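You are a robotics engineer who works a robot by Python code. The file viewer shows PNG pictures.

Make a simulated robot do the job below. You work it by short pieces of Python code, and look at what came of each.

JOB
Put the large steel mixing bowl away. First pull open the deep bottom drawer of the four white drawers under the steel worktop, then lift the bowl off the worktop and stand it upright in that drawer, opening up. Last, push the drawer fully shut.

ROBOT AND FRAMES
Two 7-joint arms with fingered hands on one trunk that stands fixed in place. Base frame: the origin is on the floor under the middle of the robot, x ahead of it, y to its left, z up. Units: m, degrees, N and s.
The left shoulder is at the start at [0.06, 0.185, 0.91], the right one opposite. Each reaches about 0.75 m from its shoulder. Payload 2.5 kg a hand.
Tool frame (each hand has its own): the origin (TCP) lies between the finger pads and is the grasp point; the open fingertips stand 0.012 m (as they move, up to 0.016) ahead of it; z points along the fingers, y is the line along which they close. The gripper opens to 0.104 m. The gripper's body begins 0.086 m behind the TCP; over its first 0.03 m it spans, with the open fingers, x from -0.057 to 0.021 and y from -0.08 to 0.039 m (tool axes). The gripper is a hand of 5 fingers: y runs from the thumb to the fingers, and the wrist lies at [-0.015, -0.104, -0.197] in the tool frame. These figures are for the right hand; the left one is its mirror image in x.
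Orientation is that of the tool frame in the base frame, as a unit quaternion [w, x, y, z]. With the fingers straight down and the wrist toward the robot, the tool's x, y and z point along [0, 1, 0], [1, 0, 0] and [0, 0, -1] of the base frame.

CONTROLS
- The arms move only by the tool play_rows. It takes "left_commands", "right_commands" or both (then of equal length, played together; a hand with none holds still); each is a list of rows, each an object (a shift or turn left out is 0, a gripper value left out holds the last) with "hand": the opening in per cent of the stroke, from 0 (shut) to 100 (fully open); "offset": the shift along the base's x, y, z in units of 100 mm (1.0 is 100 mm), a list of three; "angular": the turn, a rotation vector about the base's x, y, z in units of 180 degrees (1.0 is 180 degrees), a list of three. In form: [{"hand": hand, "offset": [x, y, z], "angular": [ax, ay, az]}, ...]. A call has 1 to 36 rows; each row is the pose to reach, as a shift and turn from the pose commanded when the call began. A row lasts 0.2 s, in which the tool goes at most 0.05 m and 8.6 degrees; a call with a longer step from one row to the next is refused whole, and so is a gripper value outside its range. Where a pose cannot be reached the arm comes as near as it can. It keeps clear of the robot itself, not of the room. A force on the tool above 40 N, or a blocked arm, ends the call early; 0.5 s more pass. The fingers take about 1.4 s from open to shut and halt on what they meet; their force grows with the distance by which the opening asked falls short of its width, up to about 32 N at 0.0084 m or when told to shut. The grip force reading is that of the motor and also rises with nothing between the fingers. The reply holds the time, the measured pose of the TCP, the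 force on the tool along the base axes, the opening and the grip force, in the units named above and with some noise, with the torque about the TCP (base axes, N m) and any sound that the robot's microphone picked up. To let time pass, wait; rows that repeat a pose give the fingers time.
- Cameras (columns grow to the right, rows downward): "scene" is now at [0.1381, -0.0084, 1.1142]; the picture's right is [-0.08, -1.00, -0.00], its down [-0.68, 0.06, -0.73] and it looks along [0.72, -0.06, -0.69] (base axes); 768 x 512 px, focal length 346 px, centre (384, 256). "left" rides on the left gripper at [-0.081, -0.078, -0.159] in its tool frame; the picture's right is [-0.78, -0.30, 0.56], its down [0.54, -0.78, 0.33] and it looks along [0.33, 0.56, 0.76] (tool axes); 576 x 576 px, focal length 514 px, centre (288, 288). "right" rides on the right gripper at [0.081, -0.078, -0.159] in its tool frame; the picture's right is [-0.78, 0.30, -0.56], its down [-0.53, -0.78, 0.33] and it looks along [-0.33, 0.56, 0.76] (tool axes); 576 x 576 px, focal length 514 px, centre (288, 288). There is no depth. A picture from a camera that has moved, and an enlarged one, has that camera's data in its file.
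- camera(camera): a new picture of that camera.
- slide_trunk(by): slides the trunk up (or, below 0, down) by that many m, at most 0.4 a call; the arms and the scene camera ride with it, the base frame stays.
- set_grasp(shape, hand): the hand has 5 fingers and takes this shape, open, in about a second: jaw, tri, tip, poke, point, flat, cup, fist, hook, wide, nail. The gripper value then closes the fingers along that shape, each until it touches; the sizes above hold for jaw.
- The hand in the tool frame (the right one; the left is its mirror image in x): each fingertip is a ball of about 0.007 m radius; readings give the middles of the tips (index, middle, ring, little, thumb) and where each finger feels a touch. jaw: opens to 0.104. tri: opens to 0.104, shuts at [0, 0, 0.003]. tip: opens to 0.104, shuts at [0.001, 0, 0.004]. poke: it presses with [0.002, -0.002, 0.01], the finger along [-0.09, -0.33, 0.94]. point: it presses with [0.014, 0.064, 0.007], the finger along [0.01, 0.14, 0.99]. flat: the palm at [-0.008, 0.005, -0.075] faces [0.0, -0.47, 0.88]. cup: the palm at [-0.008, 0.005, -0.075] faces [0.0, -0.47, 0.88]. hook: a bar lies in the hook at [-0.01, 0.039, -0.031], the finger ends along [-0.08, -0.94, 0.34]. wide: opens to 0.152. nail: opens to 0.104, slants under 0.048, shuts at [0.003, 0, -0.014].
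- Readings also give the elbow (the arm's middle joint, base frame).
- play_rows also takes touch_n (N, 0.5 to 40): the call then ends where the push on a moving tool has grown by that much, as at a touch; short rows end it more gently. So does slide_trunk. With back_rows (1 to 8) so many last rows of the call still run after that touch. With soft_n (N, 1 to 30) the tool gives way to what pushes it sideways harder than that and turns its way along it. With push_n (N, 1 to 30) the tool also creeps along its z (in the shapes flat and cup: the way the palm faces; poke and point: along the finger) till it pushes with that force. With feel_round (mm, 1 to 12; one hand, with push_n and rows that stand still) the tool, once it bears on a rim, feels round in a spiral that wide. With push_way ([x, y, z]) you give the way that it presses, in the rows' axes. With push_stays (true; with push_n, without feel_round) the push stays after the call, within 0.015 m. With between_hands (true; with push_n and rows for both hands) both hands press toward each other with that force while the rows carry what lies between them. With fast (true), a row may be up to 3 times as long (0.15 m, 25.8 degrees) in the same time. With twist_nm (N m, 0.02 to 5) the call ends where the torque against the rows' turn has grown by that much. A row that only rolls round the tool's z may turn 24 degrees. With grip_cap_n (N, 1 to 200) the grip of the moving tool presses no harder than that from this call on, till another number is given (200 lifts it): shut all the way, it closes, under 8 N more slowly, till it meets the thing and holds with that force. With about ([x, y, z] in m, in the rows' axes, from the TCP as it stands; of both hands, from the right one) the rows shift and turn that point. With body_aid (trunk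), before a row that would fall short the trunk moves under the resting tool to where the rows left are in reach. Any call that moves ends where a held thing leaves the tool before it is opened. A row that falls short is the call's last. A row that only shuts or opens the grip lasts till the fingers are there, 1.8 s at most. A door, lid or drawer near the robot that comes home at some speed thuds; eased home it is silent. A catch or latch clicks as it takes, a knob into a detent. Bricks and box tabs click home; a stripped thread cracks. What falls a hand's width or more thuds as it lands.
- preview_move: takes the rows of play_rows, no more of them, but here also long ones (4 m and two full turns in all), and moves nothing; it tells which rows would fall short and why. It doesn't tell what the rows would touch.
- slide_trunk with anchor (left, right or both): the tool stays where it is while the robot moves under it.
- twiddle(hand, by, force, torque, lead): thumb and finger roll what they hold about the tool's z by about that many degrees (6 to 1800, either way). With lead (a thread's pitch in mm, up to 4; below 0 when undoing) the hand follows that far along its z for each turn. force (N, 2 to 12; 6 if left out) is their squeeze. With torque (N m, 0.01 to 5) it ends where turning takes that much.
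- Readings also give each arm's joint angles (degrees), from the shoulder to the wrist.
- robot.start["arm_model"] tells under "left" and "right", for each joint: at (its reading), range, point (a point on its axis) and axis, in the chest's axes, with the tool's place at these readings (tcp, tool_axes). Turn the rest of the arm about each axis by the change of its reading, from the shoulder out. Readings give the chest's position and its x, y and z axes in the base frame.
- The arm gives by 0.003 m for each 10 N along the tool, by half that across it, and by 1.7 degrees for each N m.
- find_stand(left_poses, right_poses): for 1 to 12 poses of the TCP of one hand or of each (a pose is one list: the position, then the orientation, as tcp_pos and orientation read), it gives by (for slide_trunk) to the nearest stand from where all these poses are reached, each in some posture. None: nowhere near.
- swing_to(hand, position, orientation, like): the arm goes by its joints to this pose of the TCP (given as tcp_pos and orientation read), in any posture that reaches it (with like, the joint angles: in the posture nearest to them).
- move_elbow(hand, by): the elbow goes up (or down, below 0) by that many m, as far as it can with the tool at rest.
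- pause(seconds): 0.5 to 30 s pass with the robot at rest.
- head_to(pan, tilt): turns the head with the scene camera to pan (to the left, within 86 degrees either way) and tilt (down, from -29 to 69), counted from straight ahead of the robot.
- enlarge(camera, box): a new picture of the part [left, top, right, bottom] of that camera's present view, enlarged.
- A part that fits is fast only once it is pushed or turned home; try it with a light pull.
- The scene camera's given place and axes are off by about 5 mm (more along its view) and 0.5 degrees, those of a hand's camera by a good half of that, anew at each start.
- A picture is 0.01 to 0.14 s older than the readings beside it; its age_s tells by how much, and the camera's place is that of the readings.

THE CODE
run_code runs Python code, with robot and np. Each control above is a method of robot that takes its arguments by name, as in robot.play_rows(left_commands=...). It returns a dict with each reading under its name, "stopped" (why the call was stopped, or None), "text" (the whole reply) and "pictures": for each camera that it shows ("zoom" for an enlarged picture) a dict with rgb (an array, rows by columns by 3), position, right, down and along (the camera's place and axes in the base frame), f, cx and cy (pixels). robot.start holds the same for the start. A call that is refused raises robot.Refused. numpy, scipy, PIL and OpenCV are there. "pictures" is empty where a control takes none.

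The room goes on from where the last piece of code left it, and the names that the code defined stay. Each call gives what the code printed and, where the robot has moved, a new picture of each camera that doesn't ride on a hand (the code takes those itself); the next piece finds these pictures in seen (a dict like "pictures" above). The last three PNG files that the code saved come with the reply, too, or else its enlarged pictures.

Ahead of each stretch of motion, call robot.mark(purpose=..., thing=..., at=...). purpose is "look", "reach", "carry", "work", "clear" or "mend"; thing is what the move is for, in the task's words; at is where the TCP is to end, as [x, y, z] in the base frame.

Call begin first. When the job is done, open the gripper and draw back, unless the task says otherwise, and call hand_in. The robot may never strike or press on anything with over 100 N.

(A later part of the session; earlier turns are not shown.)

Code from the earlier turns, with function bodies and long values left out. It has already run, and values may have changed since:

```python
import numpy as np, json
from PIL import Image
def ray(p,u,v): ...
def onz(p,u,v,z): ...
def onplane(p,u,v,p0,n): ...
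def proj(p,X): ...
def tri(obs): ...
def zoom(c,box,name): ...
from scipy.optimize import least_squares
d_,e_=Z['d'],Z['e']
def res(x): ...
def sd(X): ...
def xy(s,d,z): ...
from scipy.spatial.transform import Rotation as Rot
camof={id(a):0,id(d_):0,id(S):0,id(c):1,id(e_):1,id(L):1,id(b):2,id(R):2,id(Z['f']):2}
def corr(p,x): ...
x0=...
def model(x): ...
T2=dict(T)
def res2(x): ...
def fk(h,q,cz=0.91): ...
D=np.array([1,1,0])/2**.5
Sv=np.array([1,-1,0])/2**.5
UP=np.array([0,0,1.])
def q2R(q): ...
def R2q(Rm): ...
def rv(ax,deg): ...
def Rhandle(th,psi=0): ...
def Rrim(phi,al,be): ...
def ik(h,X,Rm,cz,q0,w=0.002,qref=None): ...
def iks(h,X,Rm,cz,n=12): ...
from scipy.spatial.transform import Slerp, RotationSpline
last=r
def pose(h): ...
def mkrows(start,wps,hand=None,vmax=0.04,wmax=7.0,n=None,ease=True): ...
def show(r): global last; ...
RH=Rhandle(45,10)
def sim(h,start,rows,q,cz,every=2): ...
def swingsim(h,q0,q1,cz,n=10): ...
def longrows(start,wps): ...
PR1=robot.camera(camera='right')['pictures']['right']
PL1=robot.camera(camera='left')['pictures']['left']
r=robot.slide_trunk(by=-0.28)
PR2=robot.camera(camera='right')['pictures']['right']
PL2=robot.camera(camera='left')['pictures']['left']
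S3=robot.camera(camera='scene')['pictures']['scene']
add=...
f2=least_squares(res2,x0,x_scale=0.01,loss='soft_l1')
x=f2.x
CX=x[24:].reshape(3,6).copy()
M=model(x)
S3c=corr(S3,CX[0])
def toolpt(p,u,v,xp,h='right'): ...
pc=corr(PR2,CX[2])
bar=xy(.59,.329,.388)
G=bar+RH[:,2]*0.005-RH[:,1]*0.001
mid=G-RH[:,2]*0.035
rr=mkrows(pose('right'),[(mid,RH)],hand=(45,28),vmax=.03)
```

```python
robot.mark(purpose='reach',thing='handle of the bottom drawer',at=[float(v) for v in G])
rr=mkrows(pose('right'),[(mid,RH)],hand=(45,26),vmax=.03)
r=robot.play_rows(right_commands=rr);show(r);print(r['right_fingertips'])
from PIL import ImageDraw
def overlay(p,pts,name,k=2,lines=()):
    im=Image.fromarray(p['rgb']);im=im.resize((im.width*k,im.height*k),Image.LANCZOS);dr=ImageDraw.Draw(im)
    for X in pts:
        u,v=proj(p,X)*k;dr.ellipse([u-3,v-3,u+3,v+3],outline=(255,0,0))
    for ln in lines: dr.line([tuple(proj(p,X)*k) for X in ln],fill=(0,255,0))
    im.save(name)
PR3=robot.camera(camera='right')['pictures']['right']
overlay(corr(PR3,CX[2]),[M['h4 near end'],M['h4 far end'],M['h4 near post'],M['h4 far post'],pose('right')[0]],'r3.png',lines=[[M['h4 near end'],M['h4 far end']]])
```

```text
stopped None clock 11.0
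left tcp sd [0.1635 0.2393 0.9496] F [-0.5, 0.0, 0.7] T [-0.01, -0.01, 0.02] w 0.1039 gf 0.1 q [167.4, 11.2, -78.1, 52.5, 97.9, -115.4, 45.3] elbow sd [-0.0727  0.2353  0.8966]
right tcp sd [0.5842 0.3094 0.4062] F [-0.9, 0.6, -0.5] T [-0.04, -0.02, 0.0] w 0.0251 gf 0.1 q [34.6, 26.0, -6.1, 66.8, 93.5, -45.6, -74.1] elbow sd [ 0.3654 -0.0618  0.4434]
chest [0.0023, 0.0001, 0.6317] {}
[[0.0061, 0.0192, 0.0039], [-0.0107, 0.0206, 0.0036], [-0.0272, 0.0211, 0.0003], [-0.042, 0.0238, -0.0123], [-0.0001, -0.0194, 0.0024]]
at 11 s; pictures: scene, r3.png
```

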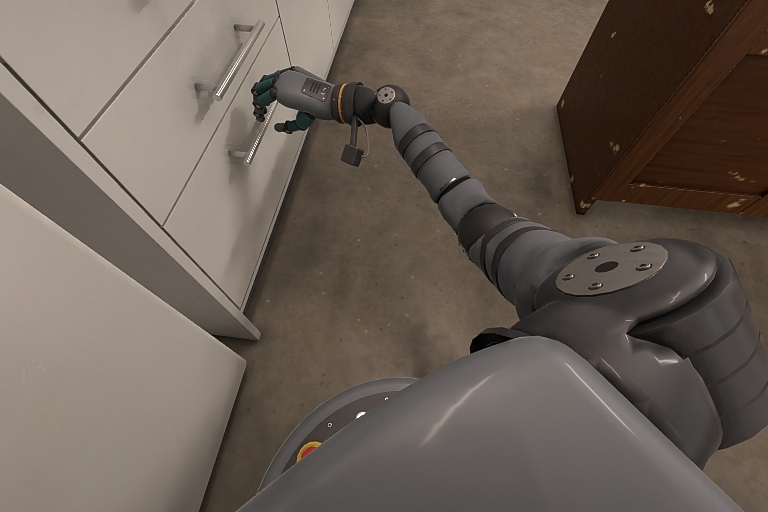

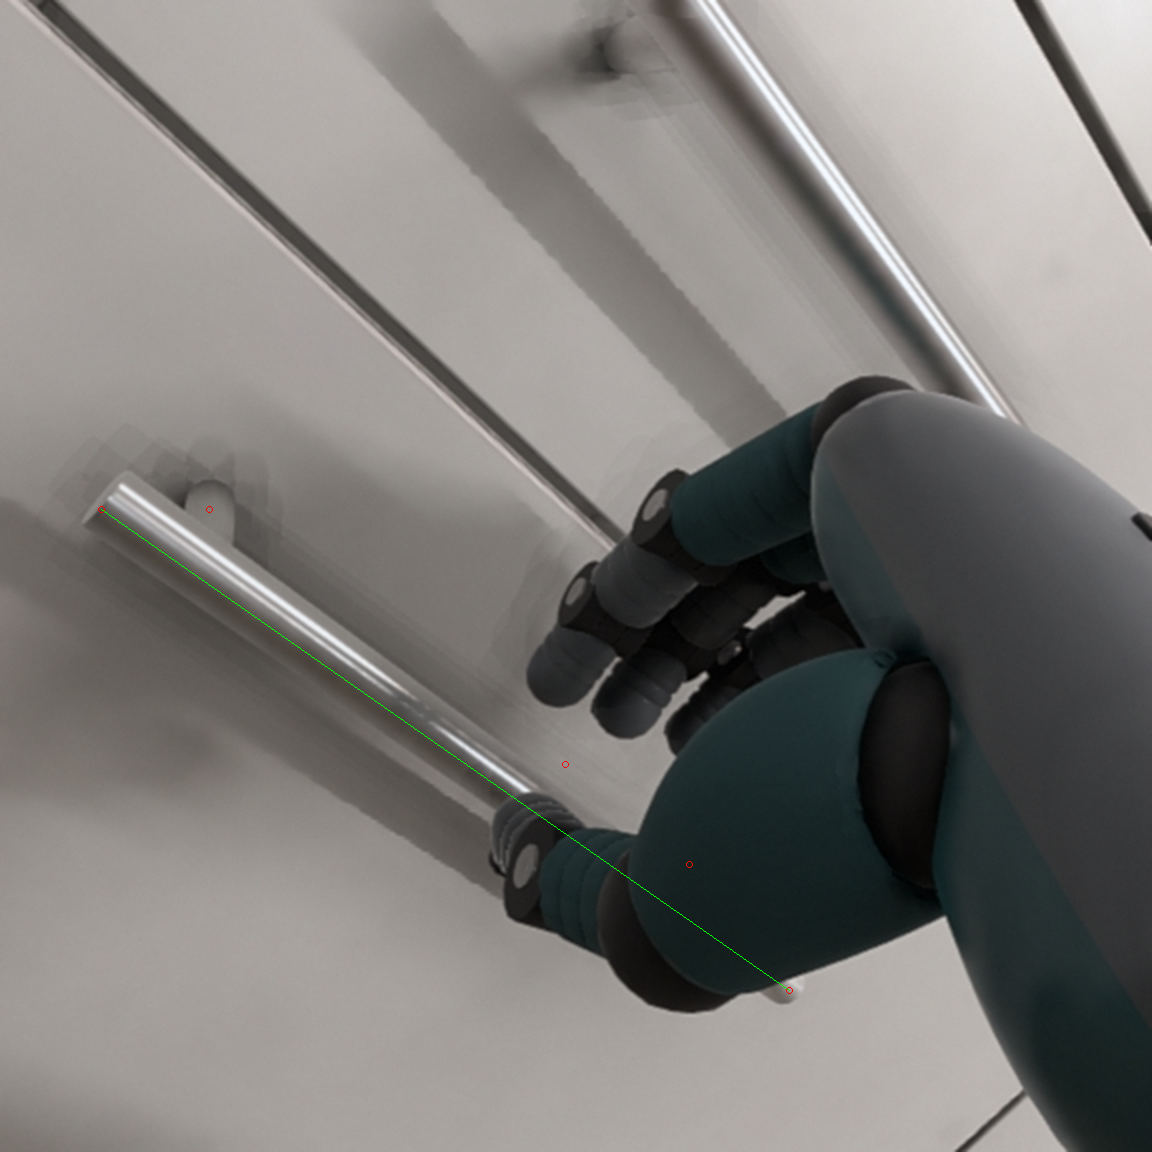

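```python
G=xy(.59,.329,.389)+RH[:,2]*0.005-RH[:,1]*0.001
r=robot.play_rows(right_commands=mkrows(pose('right'),[(G,RH)],vmax=.012,n=4),touch_n=10);show(r)
if r['stopped'] is None:
    r=robot.play_rows(right_commands=[{'hand':0}]);show(r);print(r['text'])
PR4=robot.camera(camera='right')['pictures']['right']
overlay(corr(PR4,CX[2]),[pose('right')[0]],'r4.png')
z=zoom('scene',[200,60,350,180],'h')
```

```text
stopped None clock 12.6
left tcp sd [0.1635 0.2394 0.9495] F [0.9, 0.0, -0.3] T [-0.01, 0.0, -0.01] w 0.1039 gf 0.0 q [167.4, 11.2, -78.0, 52.5, 97.9, -115.4, 45.3] elbow sd [-0.0727  0.2353  0.8966]
right tcp sd [0.5921 0.3299 0.3839] F [0.4, 0.3, -0.2] T [0.0, 0.0, -0.03] w 0.0257 gf 0.0 q [39.0, 21.4, -5.8, 55.7, 95.2, -45.9, -83.2] elbow sd [ 0.3656 -0.0375  0.4474]
chest [0.0025, 0.0002, 0.6317] {}
stopped None clock 14.3
left tcp sd [0.1643 0.2398 0.9495] F [0.2, 0.2, -0.1] T [-0.02, -0.01, -0.02] w 0.1039 gf 0.1 q [167.6, 11.2, -78.0, 52.5, 98.0, -115.4, 45.3] elbow sd [-0.0727  0.2353  0.8966]
right tcp sd [0.5909 0.3326 0.3816] F [4.9, 2.2, -0.5] T [-0.08, -0.12, 0.05] w 0.0029 gf 31.9 q [39.0, 21.2, -5.9, 55.4, 95.1, -45.8, -83.8] elbow sd [ 0.366  -0.0311  0.4486]
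chest [0.0023, -0.001, 0.6322] {'right_touch': [[0.0049, 0.0084, -0.0042], [-0.0104, 0.0055, -0.0013], [-0.0262, 0.0094, -0.0008], [-0.0451, 0.0042, -0.0056], [0.0002, -0.0022, -0.005]]}
clock: 14.3
left_tcp_pos: [0.2857, 0.0534, 0.9495]
left_orientation: [0.115, 0.698, 0.698, 0.115]
left_force: [0.2, 0.2, -0.1]
left_mean force: [0.09, -0.14, -0.05]
left_ft_torque: [-0.02, -0.01, -0.02]
left_grip_width: 0.1039
left_grip_force: 0.1
left_shape: jaw
left_fingertips: [[-0.0065, 0.057, 0.0027], [0.0117, 0.0593, 0.0052], [0.0282, 0.0596, 0.0001], [0.0429, 0.057, -0.0186], [0.0, -0.0585, 0.0015]]
left_joint angles: [167.6, 11.2, -78.0, 52.5, 98.0, -115.4, 45.3]
left_elbow: [0.115, 0.2178, 0.8966]
right_tcp_pos: [0.653, -0.1826, 0.3816]
right_orientation: [0.223, 0.381, 0.839, 0.319]
right_force: [4.9, 2.2, -0.5]
right_mean force: [1.93, 1.05, 0.45]
right_ft_torque: [-0.08, -0.12, 0.05]
right_grip_width: 0.0029
right_grip_force: 31.9
right_shape: jaw
right_fingertips: [[0.0052, 0.0069, 0.0028], [-0.0101, 0.0079, 0.004], [-0.0266, 0.0136, -0.0001], [-0.0433, 0.0049, -0.0127], [0.0003, -0.0049, 0.0011]]
right_touch: [[0.0049, 0.0084, -0.0042], [-0.0104, 0.0055, -0.0013], [-0.0262, 0.0094, -0.0008], [-0.0451, 0.0042, -0.0056], [0.0002, -0.0022, -0.005]]
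right_joint angles: [39.0, 21.2, -5.9, 55.4, 95.1, -45.8, -83.8]
right_elbow: [0.2368, -0.2808, 0.4486]
right joints allow a turn about the tool's z of: [20.0, -30.0]
trunk travel left (down, up): [-0.185, 0.665]
chest position: [0.0023, -0.001, 0.6322]
chest axes: [[1.0, 0.0003, -0.0042], [-0.0003, 1.0, 0.0009], [0.0042, -0.0009, 1.0]]
head pan, tilt: [-38.0, 60.1]
h (512, 768, 3) 1476.4 849.1 836.3
at 14 s; pictures: scene, r4.png, h.png
```

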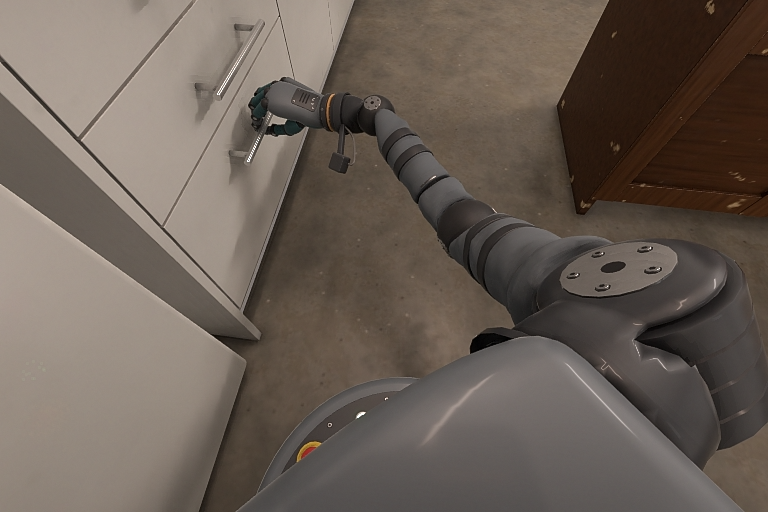

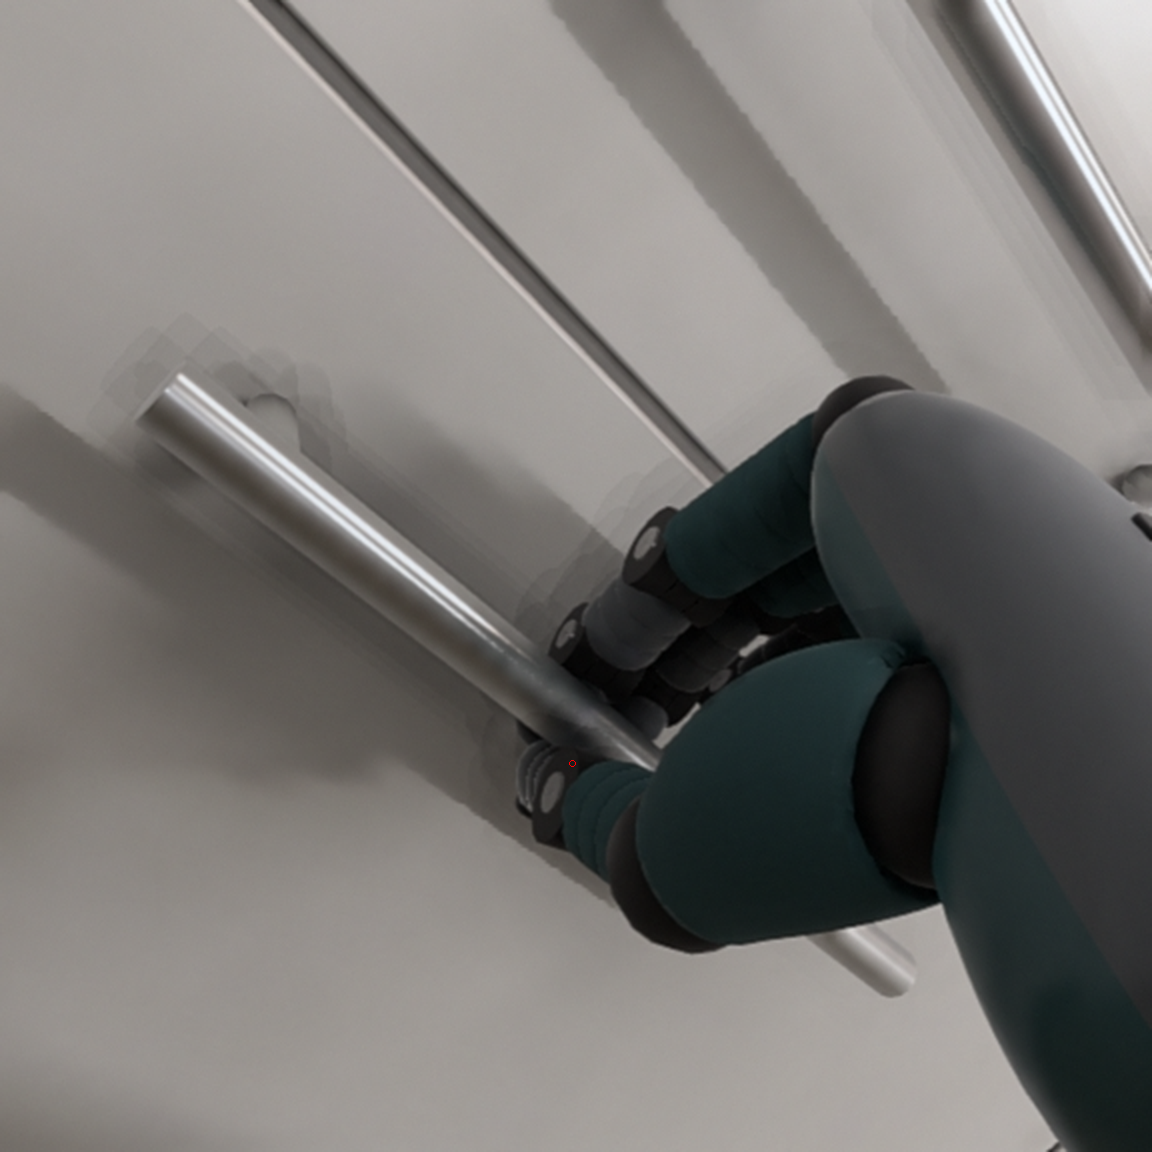

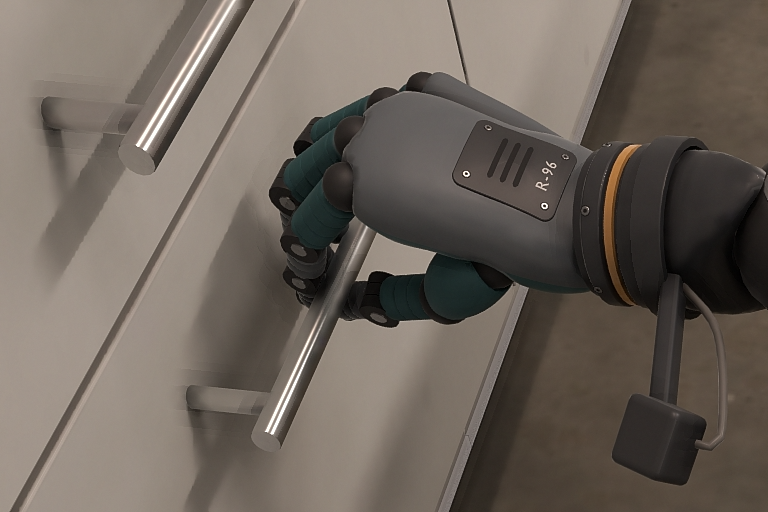

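```python
X,Rm=pose('right');G0=X.copy()
robot.mark(purpose='work',thing='bottom drawer',at=[float(v) for v in X-D*.29])
steps=np.r_[.004,.008,.013,.018,np.full(10,.022),.015,.008,.004]
rr=[{'offset':[float(v) for v in -D*c_*10]} for c_ in np.cumsum(steps)]
r=robot.play_rows(right_commands=rr,soft_n=8);show(r)
S4=robot.camera(camera='scene')['pictures']['scene']
Image.fromarray(S4['rgb']).resize((1536,1024),Image.LANCZOS).save('s4.png')
```

```text
stopped None clock 18.0
left tcp sd [0.1643 0.2395 0.9497] F [-0.5, 0.1, -1.1] T [0.01, -0.01, -0.03] w 0.1039 gf 0.1 q [167.4, 11.4, -78.0, 52.6, 97.9, -115.4, 45.3] elbow sd [-0.074   0.2376  0.8938]
right tcp sd [0.5911 0.0421 0.3807] F [3.5, 2.6, -1.9] T [-0.23, -0.18, -0.04] w 0.0017 gf 31.6 q [-0.8, 42.3, 29.9, 73.8, 116.2, -70.9, -88.5] elbow sd [ 0.3153 -0.2112  0.4376]
chest [0.0013, -0.0012, 0.6322] {'right_touch': [[0.005, 0.0083, -0.0048], [-0.0095, 0.0069, -0.0008], [-0.0278, 0.0101, -0.0013], [-0.0439, 0.0061, -0.0043], [-0.0005, -0.0011, -0.0054]]}
at 18 s; pictures: scene, s4.png
```

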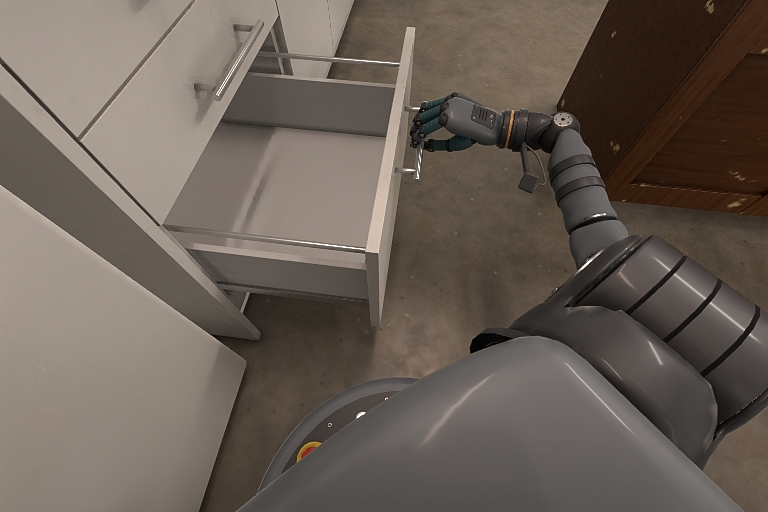

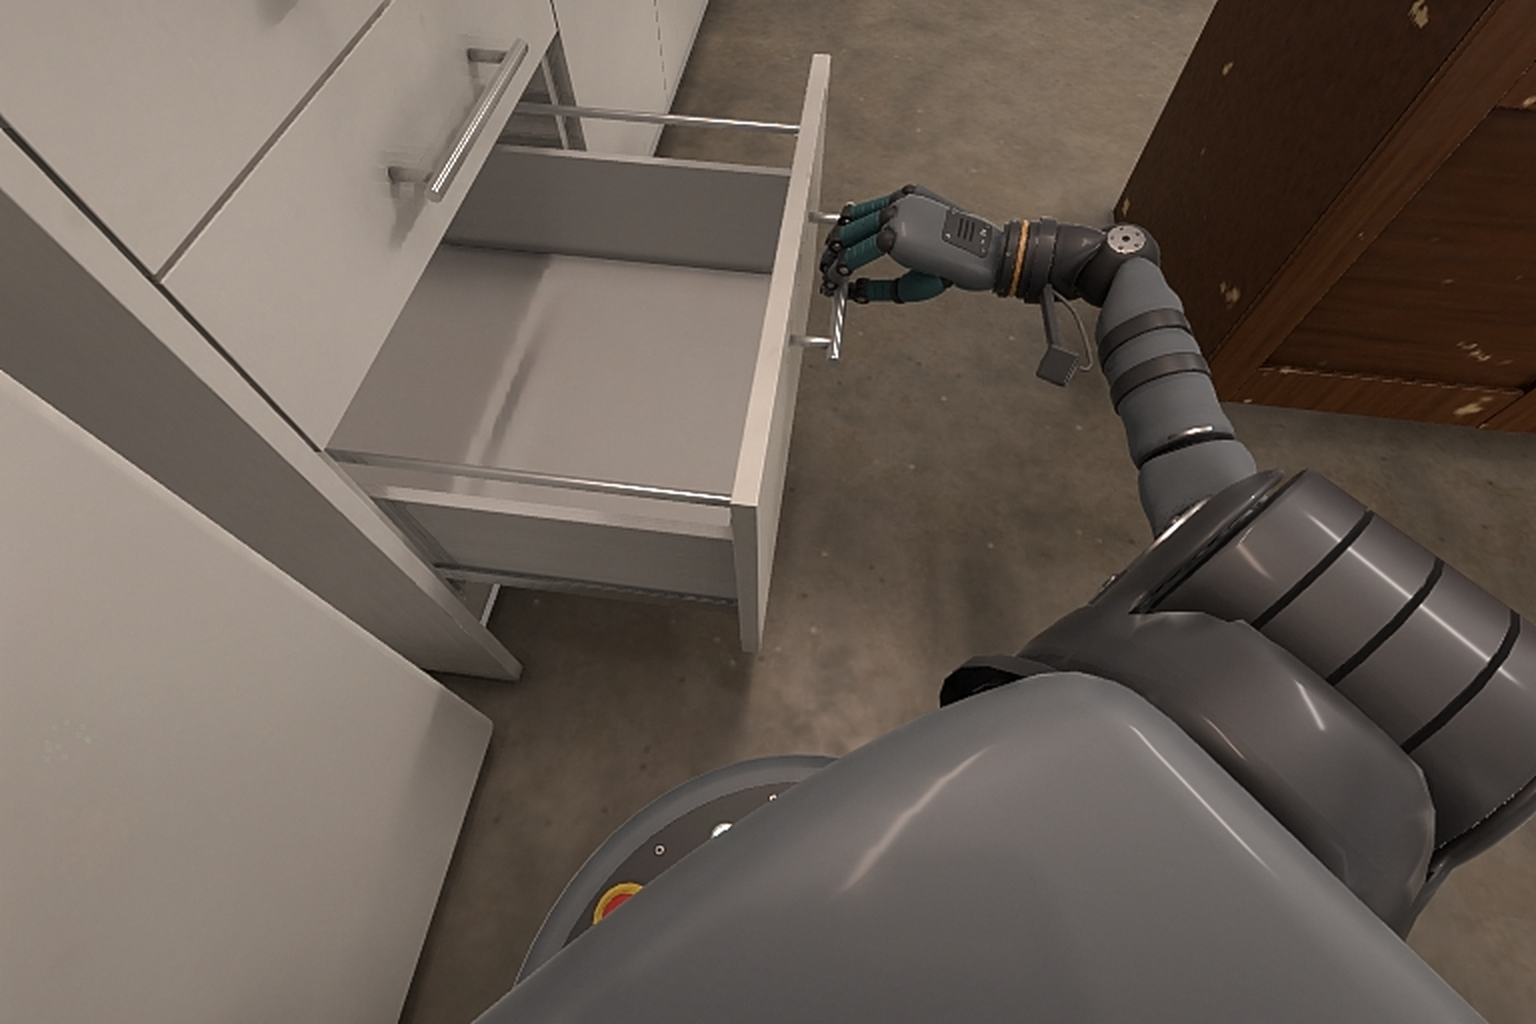

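```python
X,Rm=pose('right')
rr=[{'offset':[float(v) for v in -D*c_*10]} for c_ in np.linspace(.01,.12,12)]
print(robot.preview_move(right_commands=rr)['text'].split('\n')[0])
robot.mark(purpose='work',thing='bottom drawer',at=[float(v) for v in X-D*.12])
r=robot.play_rows(right_commands=rr,touch_n=10);show(r)
S5=robot.camera(camera='scene')['pictures']['scene']
Image.fromarray(S5['rgb']).resize((1536,1024),Image.LANCZOS).save('s5.png')
```

```text
every row is in reach
stopped None clock 23.2
left tcp sd [0.1642 0.2393 0.9498] F [-0.2, -0.3, 0.1] T [-0.03, 0.03, -0.01] w 0.1039 gf 0.0 q [167.3, 11.5, -78.0, 52.7, 97.9, -115.4, 45.3] elbow sd [-0.073   0.237   0.8983]
right tcp sd [ 0.5912 -0.0774  0.3816] F [2.7, 2.2, -2.6] T [-0.21, -0.21, -0.03] w 0.0017 gf 31.7 q [-7.9, 49.1, 43.8, 57.1, 121.9, -89.0, -97.5] elbow sd [ 0.3195 -0.2455  0.4663]
chest [0.0011, -0.0016, 0.6322] {'right_touch': [[0.005, 0.0079, -0.0039], [-0.0098, 0.0071, -0.0007], [-0.0285, 0.0085, -0.0014], [-0.0443, 0.0061, -0.0046], [-0.0002, -0.0018, -0.0057]]}
at 23 s; pictures: scene, s5.png
```

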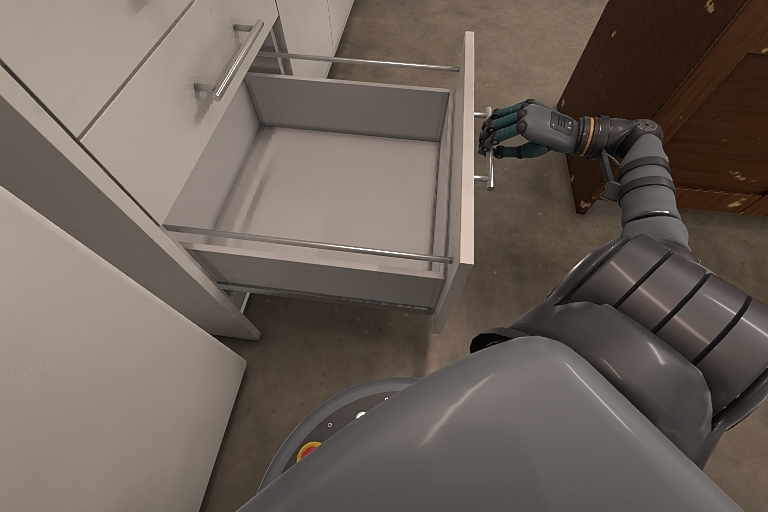

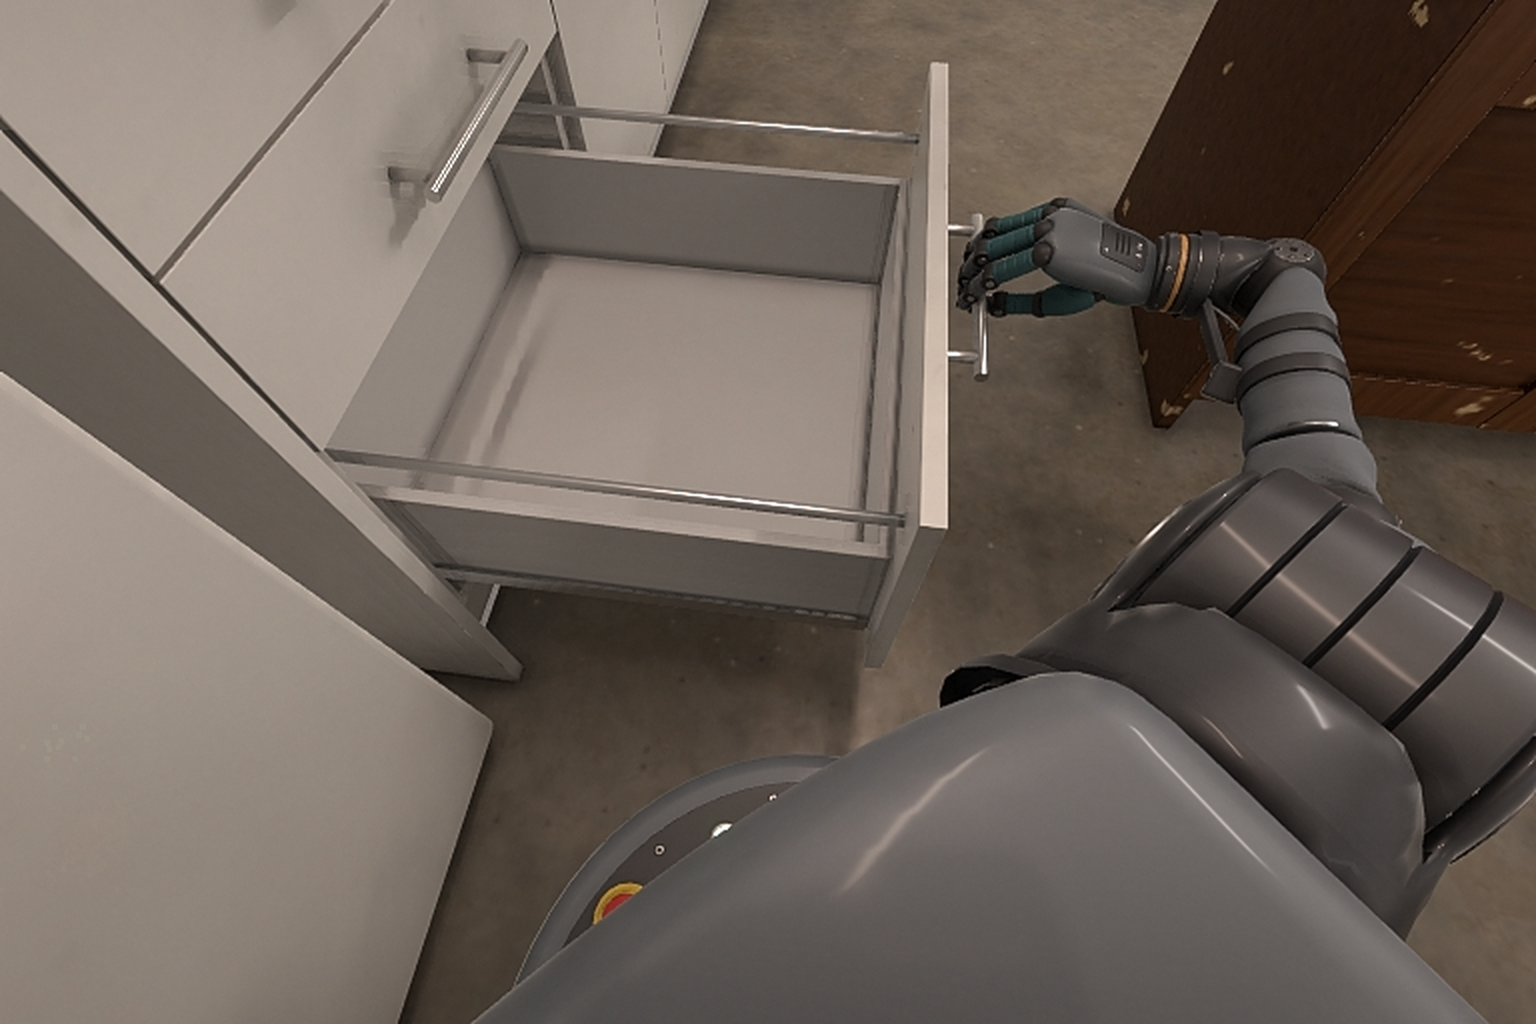

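```python
S5c=corr(S5,CX[0]);S4c=corr(S4,CX[0]);dfo=.3656-.41
print('front top corners',[sd(onplane(S5c,u/2,v/2,D*dfo,D)) for u,v in[(947,528),(947,63),(881,667)]])
for s_ in(.825,.835,.845): print('far wall s',s_,[sd(onplane(S5c,u/2,v/2,Sv*s_,Sv)) for u,v in[(523,251),(878,284),(490,151),(898,185),(915,138)]])
for s_ in(.345,.355): print('near wall s',s_,[sd(onplane(S5c,u/2,v/2,Sv*s_,Sv)) for u,v in[(903,521),(888,557),(865,622)]])
for z_ in(.17,.18,.19,.2): print('floor z',z_,[sd(onz(S5c,u/2,v/2,z_)) for u,v in[(523,251),(428,457),(878,284),(857,505)]])
# bowl profile from silhouette
dc=corr(d_,CX[0]);Bc=np.array([x[20],x[21]]);print('bowl',Bc,x[22],x[23])
sil=[(72,160),(85,195),(103,235),(122,272),(150,315),(190,360),(230,390),(280,428),(696,155),(685,200),(665,255),(635,305),(600,348),(560,388),(520,420)]
prof=[]
for z_ in np.arange(1.025,.905,-.01):
    rs=[]
    for u,v in sil:
        rs.append(np.linalg.norm(onz(dc,u,v,z_)[:2]-Bc))
    prof.append((round(z_,3),round(min(rs[:8]),4),round(min(rs[8:]),4)))
print(prof)
L1c=corr(PL1,CX[1]);L2c=corr(PL2,CX[1])
th=np.linspace(0,2*np.pi,60)
rim=np.c_[x[20]+x[23]*np.cos(th),x[21]+x[23]*np.sin(th),np.full_like(th,x[22])]
overlay(L1c,rim,'l1o.png');overlay(L2c,rim,'l2o.png')
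```

```text
front top corners [array([ 0.3313, -0.0444,  0.4237]), array([ 0.9112, -0.0444,  0.4181]), array([ 0.3331, -0.0444,  0.1257])]
far wall s 0.825 [array([0.825 , 0.4716, 0.1866]), array([ 0.825 , -0.0071,  0.1874]), array([0.825 , 0.4673, 0.3285]), array([ 0.825 , -0.0097,  0.3294]), array([ 0.825 , -0.0185,  0.3848])]
far wall s 0.835 [array([0.835 , 0.4775, 0.1778]), array([ 0.835 , -0.0078,  0.1787]), array([0.835 , 0.4731, 0.3217]), array([ 0.835 , -0.0104,  0.3227]), array([ 0.835 , -0.0193,  0.3788])]
far wall s 0.845 [array([0.845 , 0.4834, 0.1691]), array([ 0.845 , -0.0085,  0.17  ]), array([0.845 , 0.4789, 0.315 ]), array([ 0.845 , -0.0112,  0.316 ]), array([ 0.845 , -0.0202,  0.3729])]
near wall s 0.345 [array([ 0.345 , -0.019 ,  0.4028]), array([ 0.345 , -0.0172,  0.3469]), array([ 0.345 , -0.0166,  0.2118])]
near wall s 0.355 [array([ 0.355 , -0.0215,  0.3859]), array([ 0.355 , -0.0197,  0.3277]), array([ 0.355 , -0.019 ,  0.1871])]
floor z 0.17 [array([0.844 , 0.4828, 0.17  ]), array([0.4944, 0.4828, 0.17  ]), array([ 0.845 , -0.0085,  0.17  ]), array([ 0.496 , -0.0038,  0.17  ])]
floor z 0.18 [array([0.8325, 0.476 , 0.18  ]), array([0.4883, 0.476 , 0.18  ]), array([ 0.8335, -0.0077,  0.18  ]), array([ 0.4899, -0.003 ,  0.18  ])]
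floor z 0.19 [array([0.821 , 0.4693, 0.19  ]), array([0.4822, 0.4692, 0.19  ]), array([ 0.822 , -0.0069,  0.19  ]), array([ 0.4838, -0.0023,  0.19  ])]
floor z 0.2 [array([0.8096, 0.4625, 0.2   ]), array([0.4761, 0.4624, 0.2   ]), array([ 0.8105, -0.0061,  0.2   ]), array([ 0.4776, -0.0016,  0.2   ])]
bowl [ 0.6129 -0.008 ] 1.0335886066605222 0.13101831330801758
[(np.float64(1.025), np.float64(0.1269), np.float64(0.1265)), (np.float64(1.015), np.float64(0.1244), np.float64(0.1224)), (np.float64(1.005), np.float64(0.1216), np.float64(0.1205)), (np.float64(0.995), np.float64(0.1187), np.float64(0.1228)), (np.float64(0.985), np.float64(0.1167), np.float64(0.1155)), (np.float64(0.975), np.float64(0.1143), np.float64(0.1145)), (np.float64(0.965), np.float64(0.1078), np.float64(0.1057)), (np.float64(0.955), np.float64(0.1037), np.float64(0.1003)), (np.float64(0.945), np.float64(0.0954), np.float64(0.0922)), (np.float64(0.935), np.float64(0.0846), np.float64(0.0836)), (np.float64(0.925), np.float64(0.0789), np.float64(0.0754)), (np.float64(0.915), np.float64(0.0662), np.float64(0.0632))]
at 23 s; pictures: l1o.png, l2o.png
```

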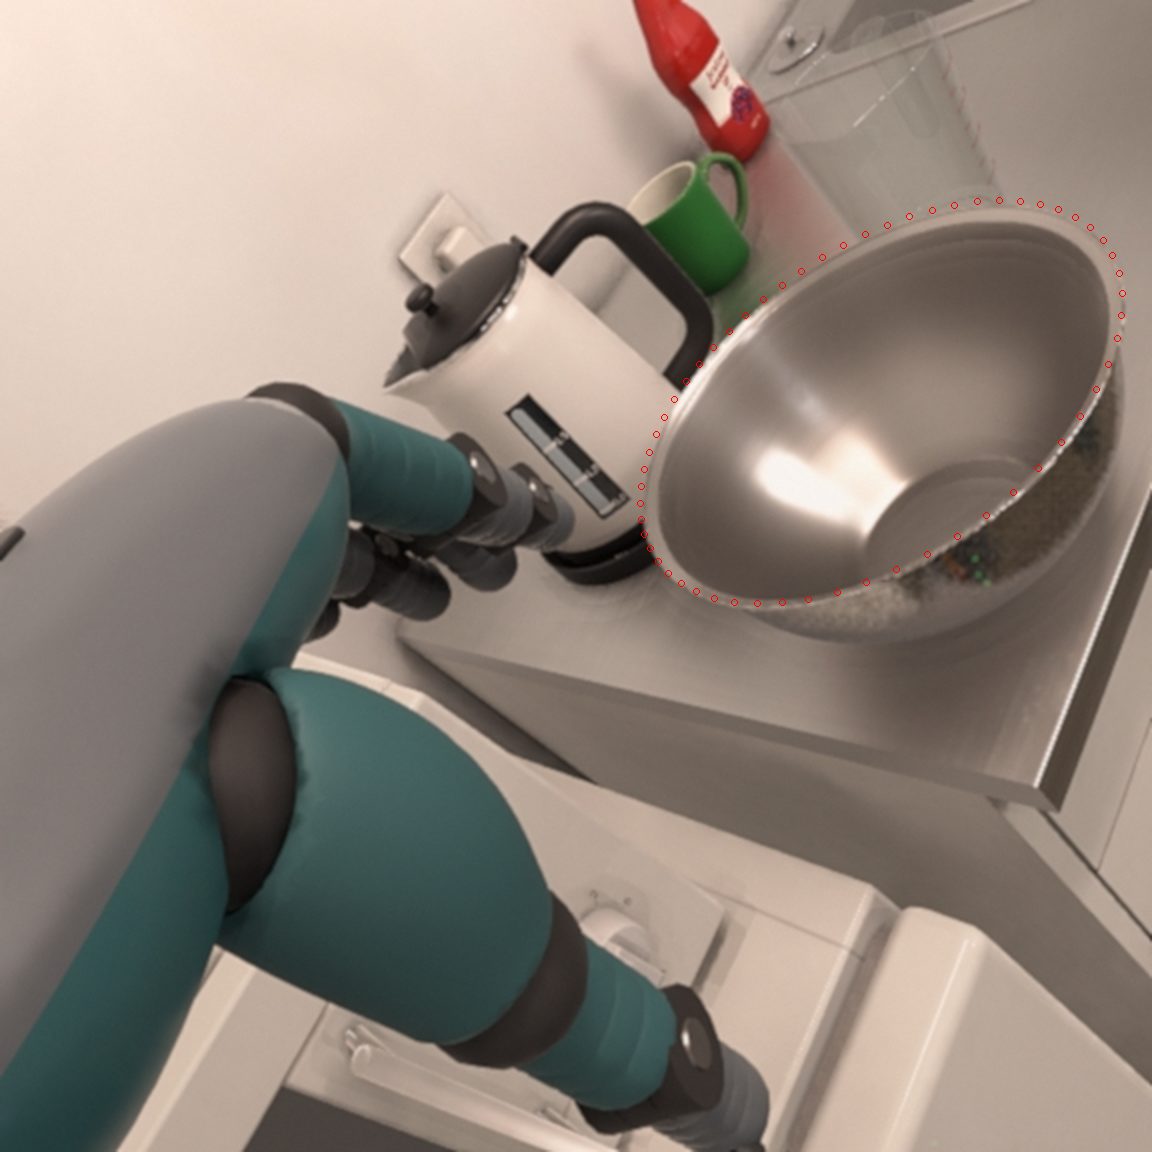

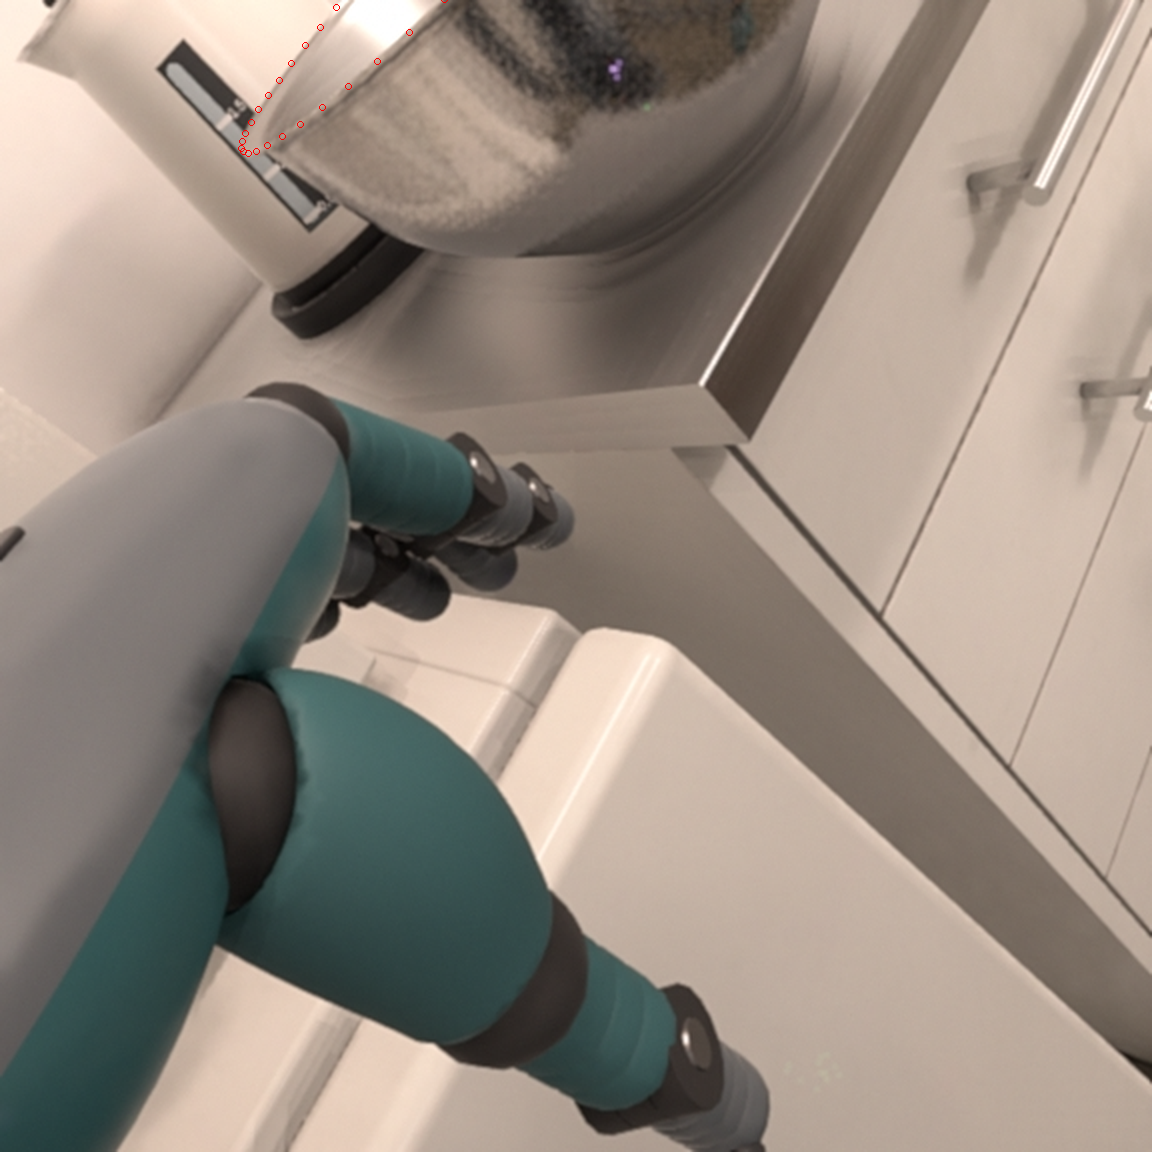

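```python
def toolpt2(p,u,v,xp):
    # camera-fixed: use the given mount, same correction
    q=corr(p,CX[2]);B=np.c_[p['right'],p['down'],p['along']]
    Bt=np.c_[[-0.78,0.30,-0.56],[-0.53,-0.78,0.33],[-0.33,0.56,0.76]];U,_,V=np.linalg.svd(Bt);Bt=U@V
    Rm=B@Bt.T;X=p['position']-Rm@np.array([.081,-.078,-.159])
    return Rm.T@(onplane(q,u,v,X+Rm[:,0]*xp,Rm[:,0])-X)
for n_,u,v,xp in [('DIP',568,633,.013),('PIP',648,540,.014),('th IP',553,792,.008),('th MCP',670,880,.004),('th MCP inner',650,790,0),('thenar inner',690,705,0),('thenar inner2',780,650,0),('base inner',880,645,0)]:
    print(n_,toolpt2(PR4,u/2,v/2,xp))
print('jug',[sd(onz(L1c,u/2,v/2,.909)) for u,v in[(860,240),(1000,200)]],'kettle',[sd(onz(L1c,u/2,v/2,.909)) for u,v in[(560,578),(600,585),(655,560)]])
def rimpose(c2,zbase,phi,al,be,depth=.044,rw=.1165):
    Rm=Rrim(phi,al,be);o=np.array([np.cos(np.radians(phi)),np.sin(np.radians(phi)),0])
    P=np.array([c2[0],c2[1],zbase+.125-depth])+o*rw
    return P-Rm@np.array([-.006,0,.003]),Rm
HB=np.array([[sx,sy,sz] for sx in(-.057,.021) for sy,sz in((.039,-.086),(.039,-.116),(-.06,-.116),(.055,-.028),(.045,0),(-.04,0))]+[[.1,-.078,-.159]])
for be in(15,25,35):
  for phi in(-90,-105):
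    X,Rm=rimpose(Bc,.909,phi,30,be)
    for cz in(1.03,1.13,1.2):
        q,e=ik('right',X+UP*.04,Rm,cz,np.array([60,35,-30,70,40,-85,120.]));pts=fk('right',q,cz)[2]
        print('pick',be,phi,cz,round(e,2),np.round(q),'el',np.round(sd(pts[3]),2),'wr',np.round(sd(pts[5]),2))
  for phi in(-60,-72):
    X,Rm=rimpose(xy(.53,.175,0),.185,phi,30,be);H=np.array([sd(X+Rm@p) for p in HB])
    for cz in(.66,.70):
        q,e=ik('right',X,Rm,cz,np.array([45,45,-35,50,60,-60,90.]));pts=fk('right',q,cz)[2]
        print('place',be,phi,cz,round(e,2),np.round(q),'el',np.round(sd(pts[3]),2),'wr',np.round(sd(pts[5]),3),'hand dmin %.3f'%H[:,1].min())
```

```text
DIP [ 0.013   0.0211 -0.0039]
PIP [ 0.014   0.0338 -0.0248]
th IP [ 0.008  -0.0113 -0.01  ]
th MCP [ 0.004  -0.0292 -0.0442]
th MCP inner [ 0.     -0.01   -0.0266]
thenar inner [-0.      0.0048 -0.0312]
thenar inner2 [ 0.      0.0092 -0.0512]
base inner [ 0.      0.0029 -0.0719]
jug [array([0.7236, 0.6246, 0.909 ]), array([0.7333, 0.5071, 0.909 ])] kettle [array([0.3792, 0.754 , 0.909 ]), array([0.3771, 0.7015, 0.909 ]), array([0.4037, 0.6568, 0.909 ])]
pick 15 -90 1.03 0.95 [ 111.   -3.  -51.    9.   45. -104.  105.] el [0.33 0.11 1.14] wr [0.47 0.29 1.24]
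pick 15 -90 1.13 0.0 [  89.    6.  -41.   38.   36. -108.  115.] el [0.38 0.09 1.14] wr [0.48 0.3  1.25]
pick 15 -90 1.2 0.0 [  79.    9.  -42.   47.   36. -104.  119.] el [0.38 0.08 1.16] wr [0.48 0.3  1.25]
pick 15 -105 1.03 0.0 [ 109.    5.  -65.   31.   61. -115.  133.] el [0.36 0.09 1.13] wr [0.45 0.29 1.25]
pick 15 -105 1.13 0.0 [  89.   13.  -55.   56.   52. -115.  143.] el [0.4  0.07 1.14] wr [0.45 0.29 1.25]
pick 15 -105 1.2 0.0 [  73.   11.  -42.   62.   34. -115.  140.] el [0.39 0.07 1.14] wr [0.45 0.29 1.25]
place 15 -60 0.66 0.0 [ 58.  32. -43.  26.  56. -64.  54.] el [ 0.41 -0.03  0.55] wr [0.632 0.085 0.484] hand dmin 0.046
place 15 -60 0.7 0.66 [ 60.  25. -43.   9.  58. -54.  46.] el [ 0.4  -0.    0.59] wr [0.623 0.082 0.485] hand dmin 0.046
place 15 -72 0.66 0.0 [ 49.  41. -44.  48.  54. -67.  78.] el [ 0.41 -0.09  0.53] wr [0.611 0.066 0.484] hand dmin 0.012
place 15 -72 0.7 0.0 [ 49.  36. -44.  36.  54. -60.  72.] el [ 0.41 -0.06  0.56] wr [0.611 0.066 0.484] hand dmin 0.012
pick 25 -90 1.03 0.0 [  99.    6.  -40.   40.   34. -112.  120.] el [0.37 0.09 1.09] wr [0.45 0.28 1.24]
pick 25 -90 1.13 0.0 [  81.   12.  -41.   59.   34. -110.  128.] el [0.39 0.07 1.11] wr [0.45 0.28 1.24]
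pick 25 -90 1.2 0.0 [  72.   14.  -43.   65.   32. -104.  130.] el [0.39 0.06 1.13] wr [0.45 0.28 1.24]
pick 25 -105 1.03 0.0 [ 105.   13.  -67.   53.   62. -115.  150.] el [0.38 0.06 1.11] wr [0.42 0.28 1.24]
pick 25 -105 1.13 0.0 [  85.   17.  -56.   69.   48. -115.  155.] el [0.4  0.05 1.12] wr [0.42 0.28 1.24]
pick 25 -105 1.2 0.0 [  69.   13.  -43.   74.   29. -115.  149.] el [0.39 0.06 1.12] wr [0.42 0.28 1.24]
place 25 -60 0.66 0.0 [ 48.  40. -40.  43.  60. -59.  65.] el [ 0.41 -0.08  0.53] wr [0.617 0.056 0.472] hand dmin 0.032
place 25 -60 0.7 0.0 [ 49.  33. -39.  28.  61. -52.  55.] el [ 0.4  -0.05  0.56] wr [0.617 0.056 0.472] hand dmin 0.032
place 25 -72 0.66 0.0 [ 39.  47. -40.  60.  55. -60.  88.] el [ 0.4  -0.13  0.52] wr [0.59  0.04  0.472] hand dmin 0.001
place 25 -72 0.7 0.0 [ 39.  42. -41.  50.  55. -53.  83.] el [ 0.4  -0.11  0.55] wr [0.59  0.04  0.472] hand dmin 0.001
pick 35 -90 1.03 0.0 [  92.   10.  -40.   60.   32. -114.  132.] el [0.39 0.08 1.05] wr [0.43 0.27 1.22]
pick 35 -90 1.13 0.0 [  75.   15.  -41.   73.   30. -110.  138.] el [0.4  0.06 1.08] wr [0.43 0.27 1.22]
pick 35 -90 1.2 0.0 [  66.   17.  -42.   77.   26. -103.  140.] el [0.39 0.04 1.11] wr [0.43 0.27 1.22]
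pick 35 -105 1.03 0.0 [ 103.   16.  -67.   66.   58. -115.  162.] el [0.4  0.05 1.1 ] wr [0.39 0.28 1.22]
pick 35 -105 1.13 0.0 [  82.   18.  -58.   79.   43. -115.  165.] el [0.41 0.05 1.11] wr [0.39 0.28 1.22]
pick 35 -105 1.2 0.0 [  64.   13.  -43.   82.   21. -115.  157.] el [0.38 0.05 1.1 ] wr [0.39 0.28 1.22]
place 35 -60 0.66 0.0 [ 39.  44. -36.  53.  63. -50.  71.] el [ 0.4  -0.12  0.51] wr [0.6   0.03  0.456] hand dmin 0.021
place 35 -60 0.7 0.0 [ 39.  38. -35.  41.  65. -45.  63.] el [ 0.39 -0.09  0.54] wr [0.6   0.03  0.456] hand dmin 0.021
place 35 -72 0.66 0.0 [ 30.  51. -36.  68.  53. -50.  97.] el [ 0.39 -0.16  0.51] wr [0.568 0.018 0.456] hand dmin -0.007
place 35 -72 0.7 0.0 [ 30.  46. -37.  59.  53. -44.  93.] el [ 0.38 -0.14  0.54] wr [0.568 0.018 0.456] hand dmin -0.007
at 23 s; pictures: none, as the robot has not moved
```

```python
GX,GR=rimpose(Bc,.909,-90,27,25);print(sd(GX))
X,Rm=pose('right');slr=Slerp([0,1],Rot.from_matrix([Rm,GR]));print(np.degrees(Rot.from_matrix(GR@Rm.T).magnitude()))
dz=.52
Q1=xy(.54,.19,1.075-dz)
back=X-Rm[:,2]*.035
wps=[(back,Rm),(xy(.575,-.105,.50),slr(.15).as_matrix()),(xy(.56,.0,.56),slr(.55).as_matrix()),(Q1,GR)]
rr=mkrows(pose('right'),wps,vmax=.03,wmax=7.2);print(len(rr))
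PX,PRm=rimpose(xy(.53,.175,0),.185,-62,27,25)
tail=[(np.r_[GX[:2],1.075-dz],GR),(GX-UP*dz,GR),(GX-UP*(dz-.04),GR),(PX+UP*(1.03-dz-PX[2]),PRm),(PX-UP*(.69-.63),PRm)]
print(robot.preview_move(right_commands=rr+longrows(pose('right'),tail))['text'].split('\n')[0])
q=sim('right',pose('right'),rr+longrows(pose('right'),tail),last['right_joint angles'],.632,every=1)
```

```text
[0.5261 0.3467 0.9947]
140.4153660358597
23
right hand would fall short: row 24, 25, 26, 27, 28 (row 24: joint 1, 2 at its end (1 is at the shoulder); short by 0.064 m and 0.0 degrees; another posture of the arm reaches the last pose; with body_aid the robot looks for a place from which the rows are in reach)
0 0.0 [ -9.  50.  45.  56. 122. -90. -97.] el [ 0.3186 -0.2488  0.4694] wr [ 0.5688 -0.2996  0.4543]
1 0.0 [-12.  51.  49.  57. 123. -92. -95.] el [ 0.3156 -0.2572  0.4755] wr [ 0.5649 -0.3141  0.4701]
2 0.0 [-18.  49.  55.  68. 123. -87. -83.] el [ 0.2991 -0.2682  0.4736] wr [ 0.5493 -0.3146  0.4997]
3 0.0 [-23.  49.  62.  77. 122. -82. -70.] el [ 0.2871 -0.2784  0.4764] wr [ 0.5335 -0.3129  0.5358]
4 0.0 [-26.  48.  67.  85. 120. -77. -59.] el [ 0.2784 -0.2866  0.4806] wr [ 0.5185 -0.3096  0.5655]
5 0.0 [-30.  48.  70.  91. 118. -72. -48.] el [ 0.2688 -0.2929  0.4826] wr [ 0.5039 -0.303   0.5828]
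6 0.0 [-33.  47.  72.  97. 114. -67. -36.] el [ 0.2608 -0.299   0.4863] wr [ 0.4901 -0.2903  0.5994]
7 0.0 [-36.  47.  73. 104. 108. -62. -23.] el [ 0.2557 -0.3052  0.4926] wr [ 0.4775 -0.2723  0.6157]
8 0.0 [-39.  48.  74. 110. 102. -58.  -8.] el [ 0.2546 -0.311   0.5014] wr [ 0.4663 -0.2502  0.6314]
9 0.0 [-42.  50.  75. 115.  93. -56.   8.] el [ 0.2586 -0.3153  0.5118] wr [ 0.4565 -0.225   0.6463]
10 0.0 [-43.  54.  74. 120.  84. -57.  25.] el [ 0.2683 -0.317   0.5227] wr [ 0.4482 -0.1979  0.6601]
11 0.0 [-43.  58.  74. 124.  76. -59.  42.] el [ 0.2828 -0.3161  0.5349] wr [ 0.4414 -0.1701  0.6725]
12 0.0 [-43.  62.  72. 126.  70. -64.  57.] el [ 0.2999 -0.313   0.5496] wr [ 0.4361 -0.1426  0.6831]
13 0.0 [-43.  68.  70. 128.  65. -68.  71.] el [ 0.3187 -0.3074  0.5674] wr [ 0.4324 -0.1154  0.6925]
14 0.0 [-44.  75.  69. 128.  63. -73.  84.] el [ 0.3393 -0.298   0.5895] wr [ 0.4303 -0.0871  0.7019]
15 0.0 [-44.  82.  67. 127.  64. -77.  97.] el [ 0.3598 -0.284   0.6148] wr [ 0.43   -0.0577  0.7112]
16 0.0 [-45.  90.  66. 125.  66. -80. 108.] el [ 0.3784 -0.265   0.6414] wr [ 0.4313 -0.0275  0.7203]
17 0.0 [-47.  99.  66. 121.  69. -83. 118.] el [ 0.394  -0.2415  0.6667] wr [0.4342 0.0033 0.7289]
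18 0.0 [-49. 106.  66. 117.  73. -84. 126.] el [ 0.4062 -0.2146  0.6888] wr [0.4386 0.0345 0.7369]
19 0.0 [-51. 114.  67. 111.  78. -85. 133.] el [ 0.415  -0.1854  0.7067] wr [0.4445 0.0659 0.7441]
20 0.0 [-53. 121.  68. 104.  83. -86. 139.] el [ 0.4209 -0.1547  0.7201] wr [0.4516 0.0974 0.7504]
21 0.0 [-55. 126.  68.  98.  87. -87. 143.] el [ 0.4234 -0.131   0.7271] wr [0.4578 0.1209 0.7544]
22 0.0 [-56. 129.  69.  96.  89. -87. 144.] el [ 0.4241 -0.1199  0.7296] wr [0.4608 0.1319 0.756 ]
23 4.22 [-66. 147.  75.  79.  87. -78. 148.] el [ 0.4203 -0.0264  0.7248] wr [0.4446 0.2276 0.7421]
24 4.59 [-66. 147.  61.  84.  88. -64. 154.] el [ 0.4221 -0.0269  0.7201] wr [0.447  0.2229 0.6712]
25 4.22 [-66. 147.  68.  82.  88. -71. 151.] el [ 0.4212 -0.0265  0.7224] wr [0.4458 0.2276 0.7066]
26 0.0 [-66. 123.  68.  67.  98. -70.  84.] el [ 0.4334 -0.1353  0.6919] wr [0.6023 0.0558 0.711 ]
27 9.63 [-66. 146.   0.  85.  92.  -4. 129.] el [ 0.4305 -0.0455  0.7058] wr [0.5419 0.033  0.4894]
at 23 s; pictures: scene
```

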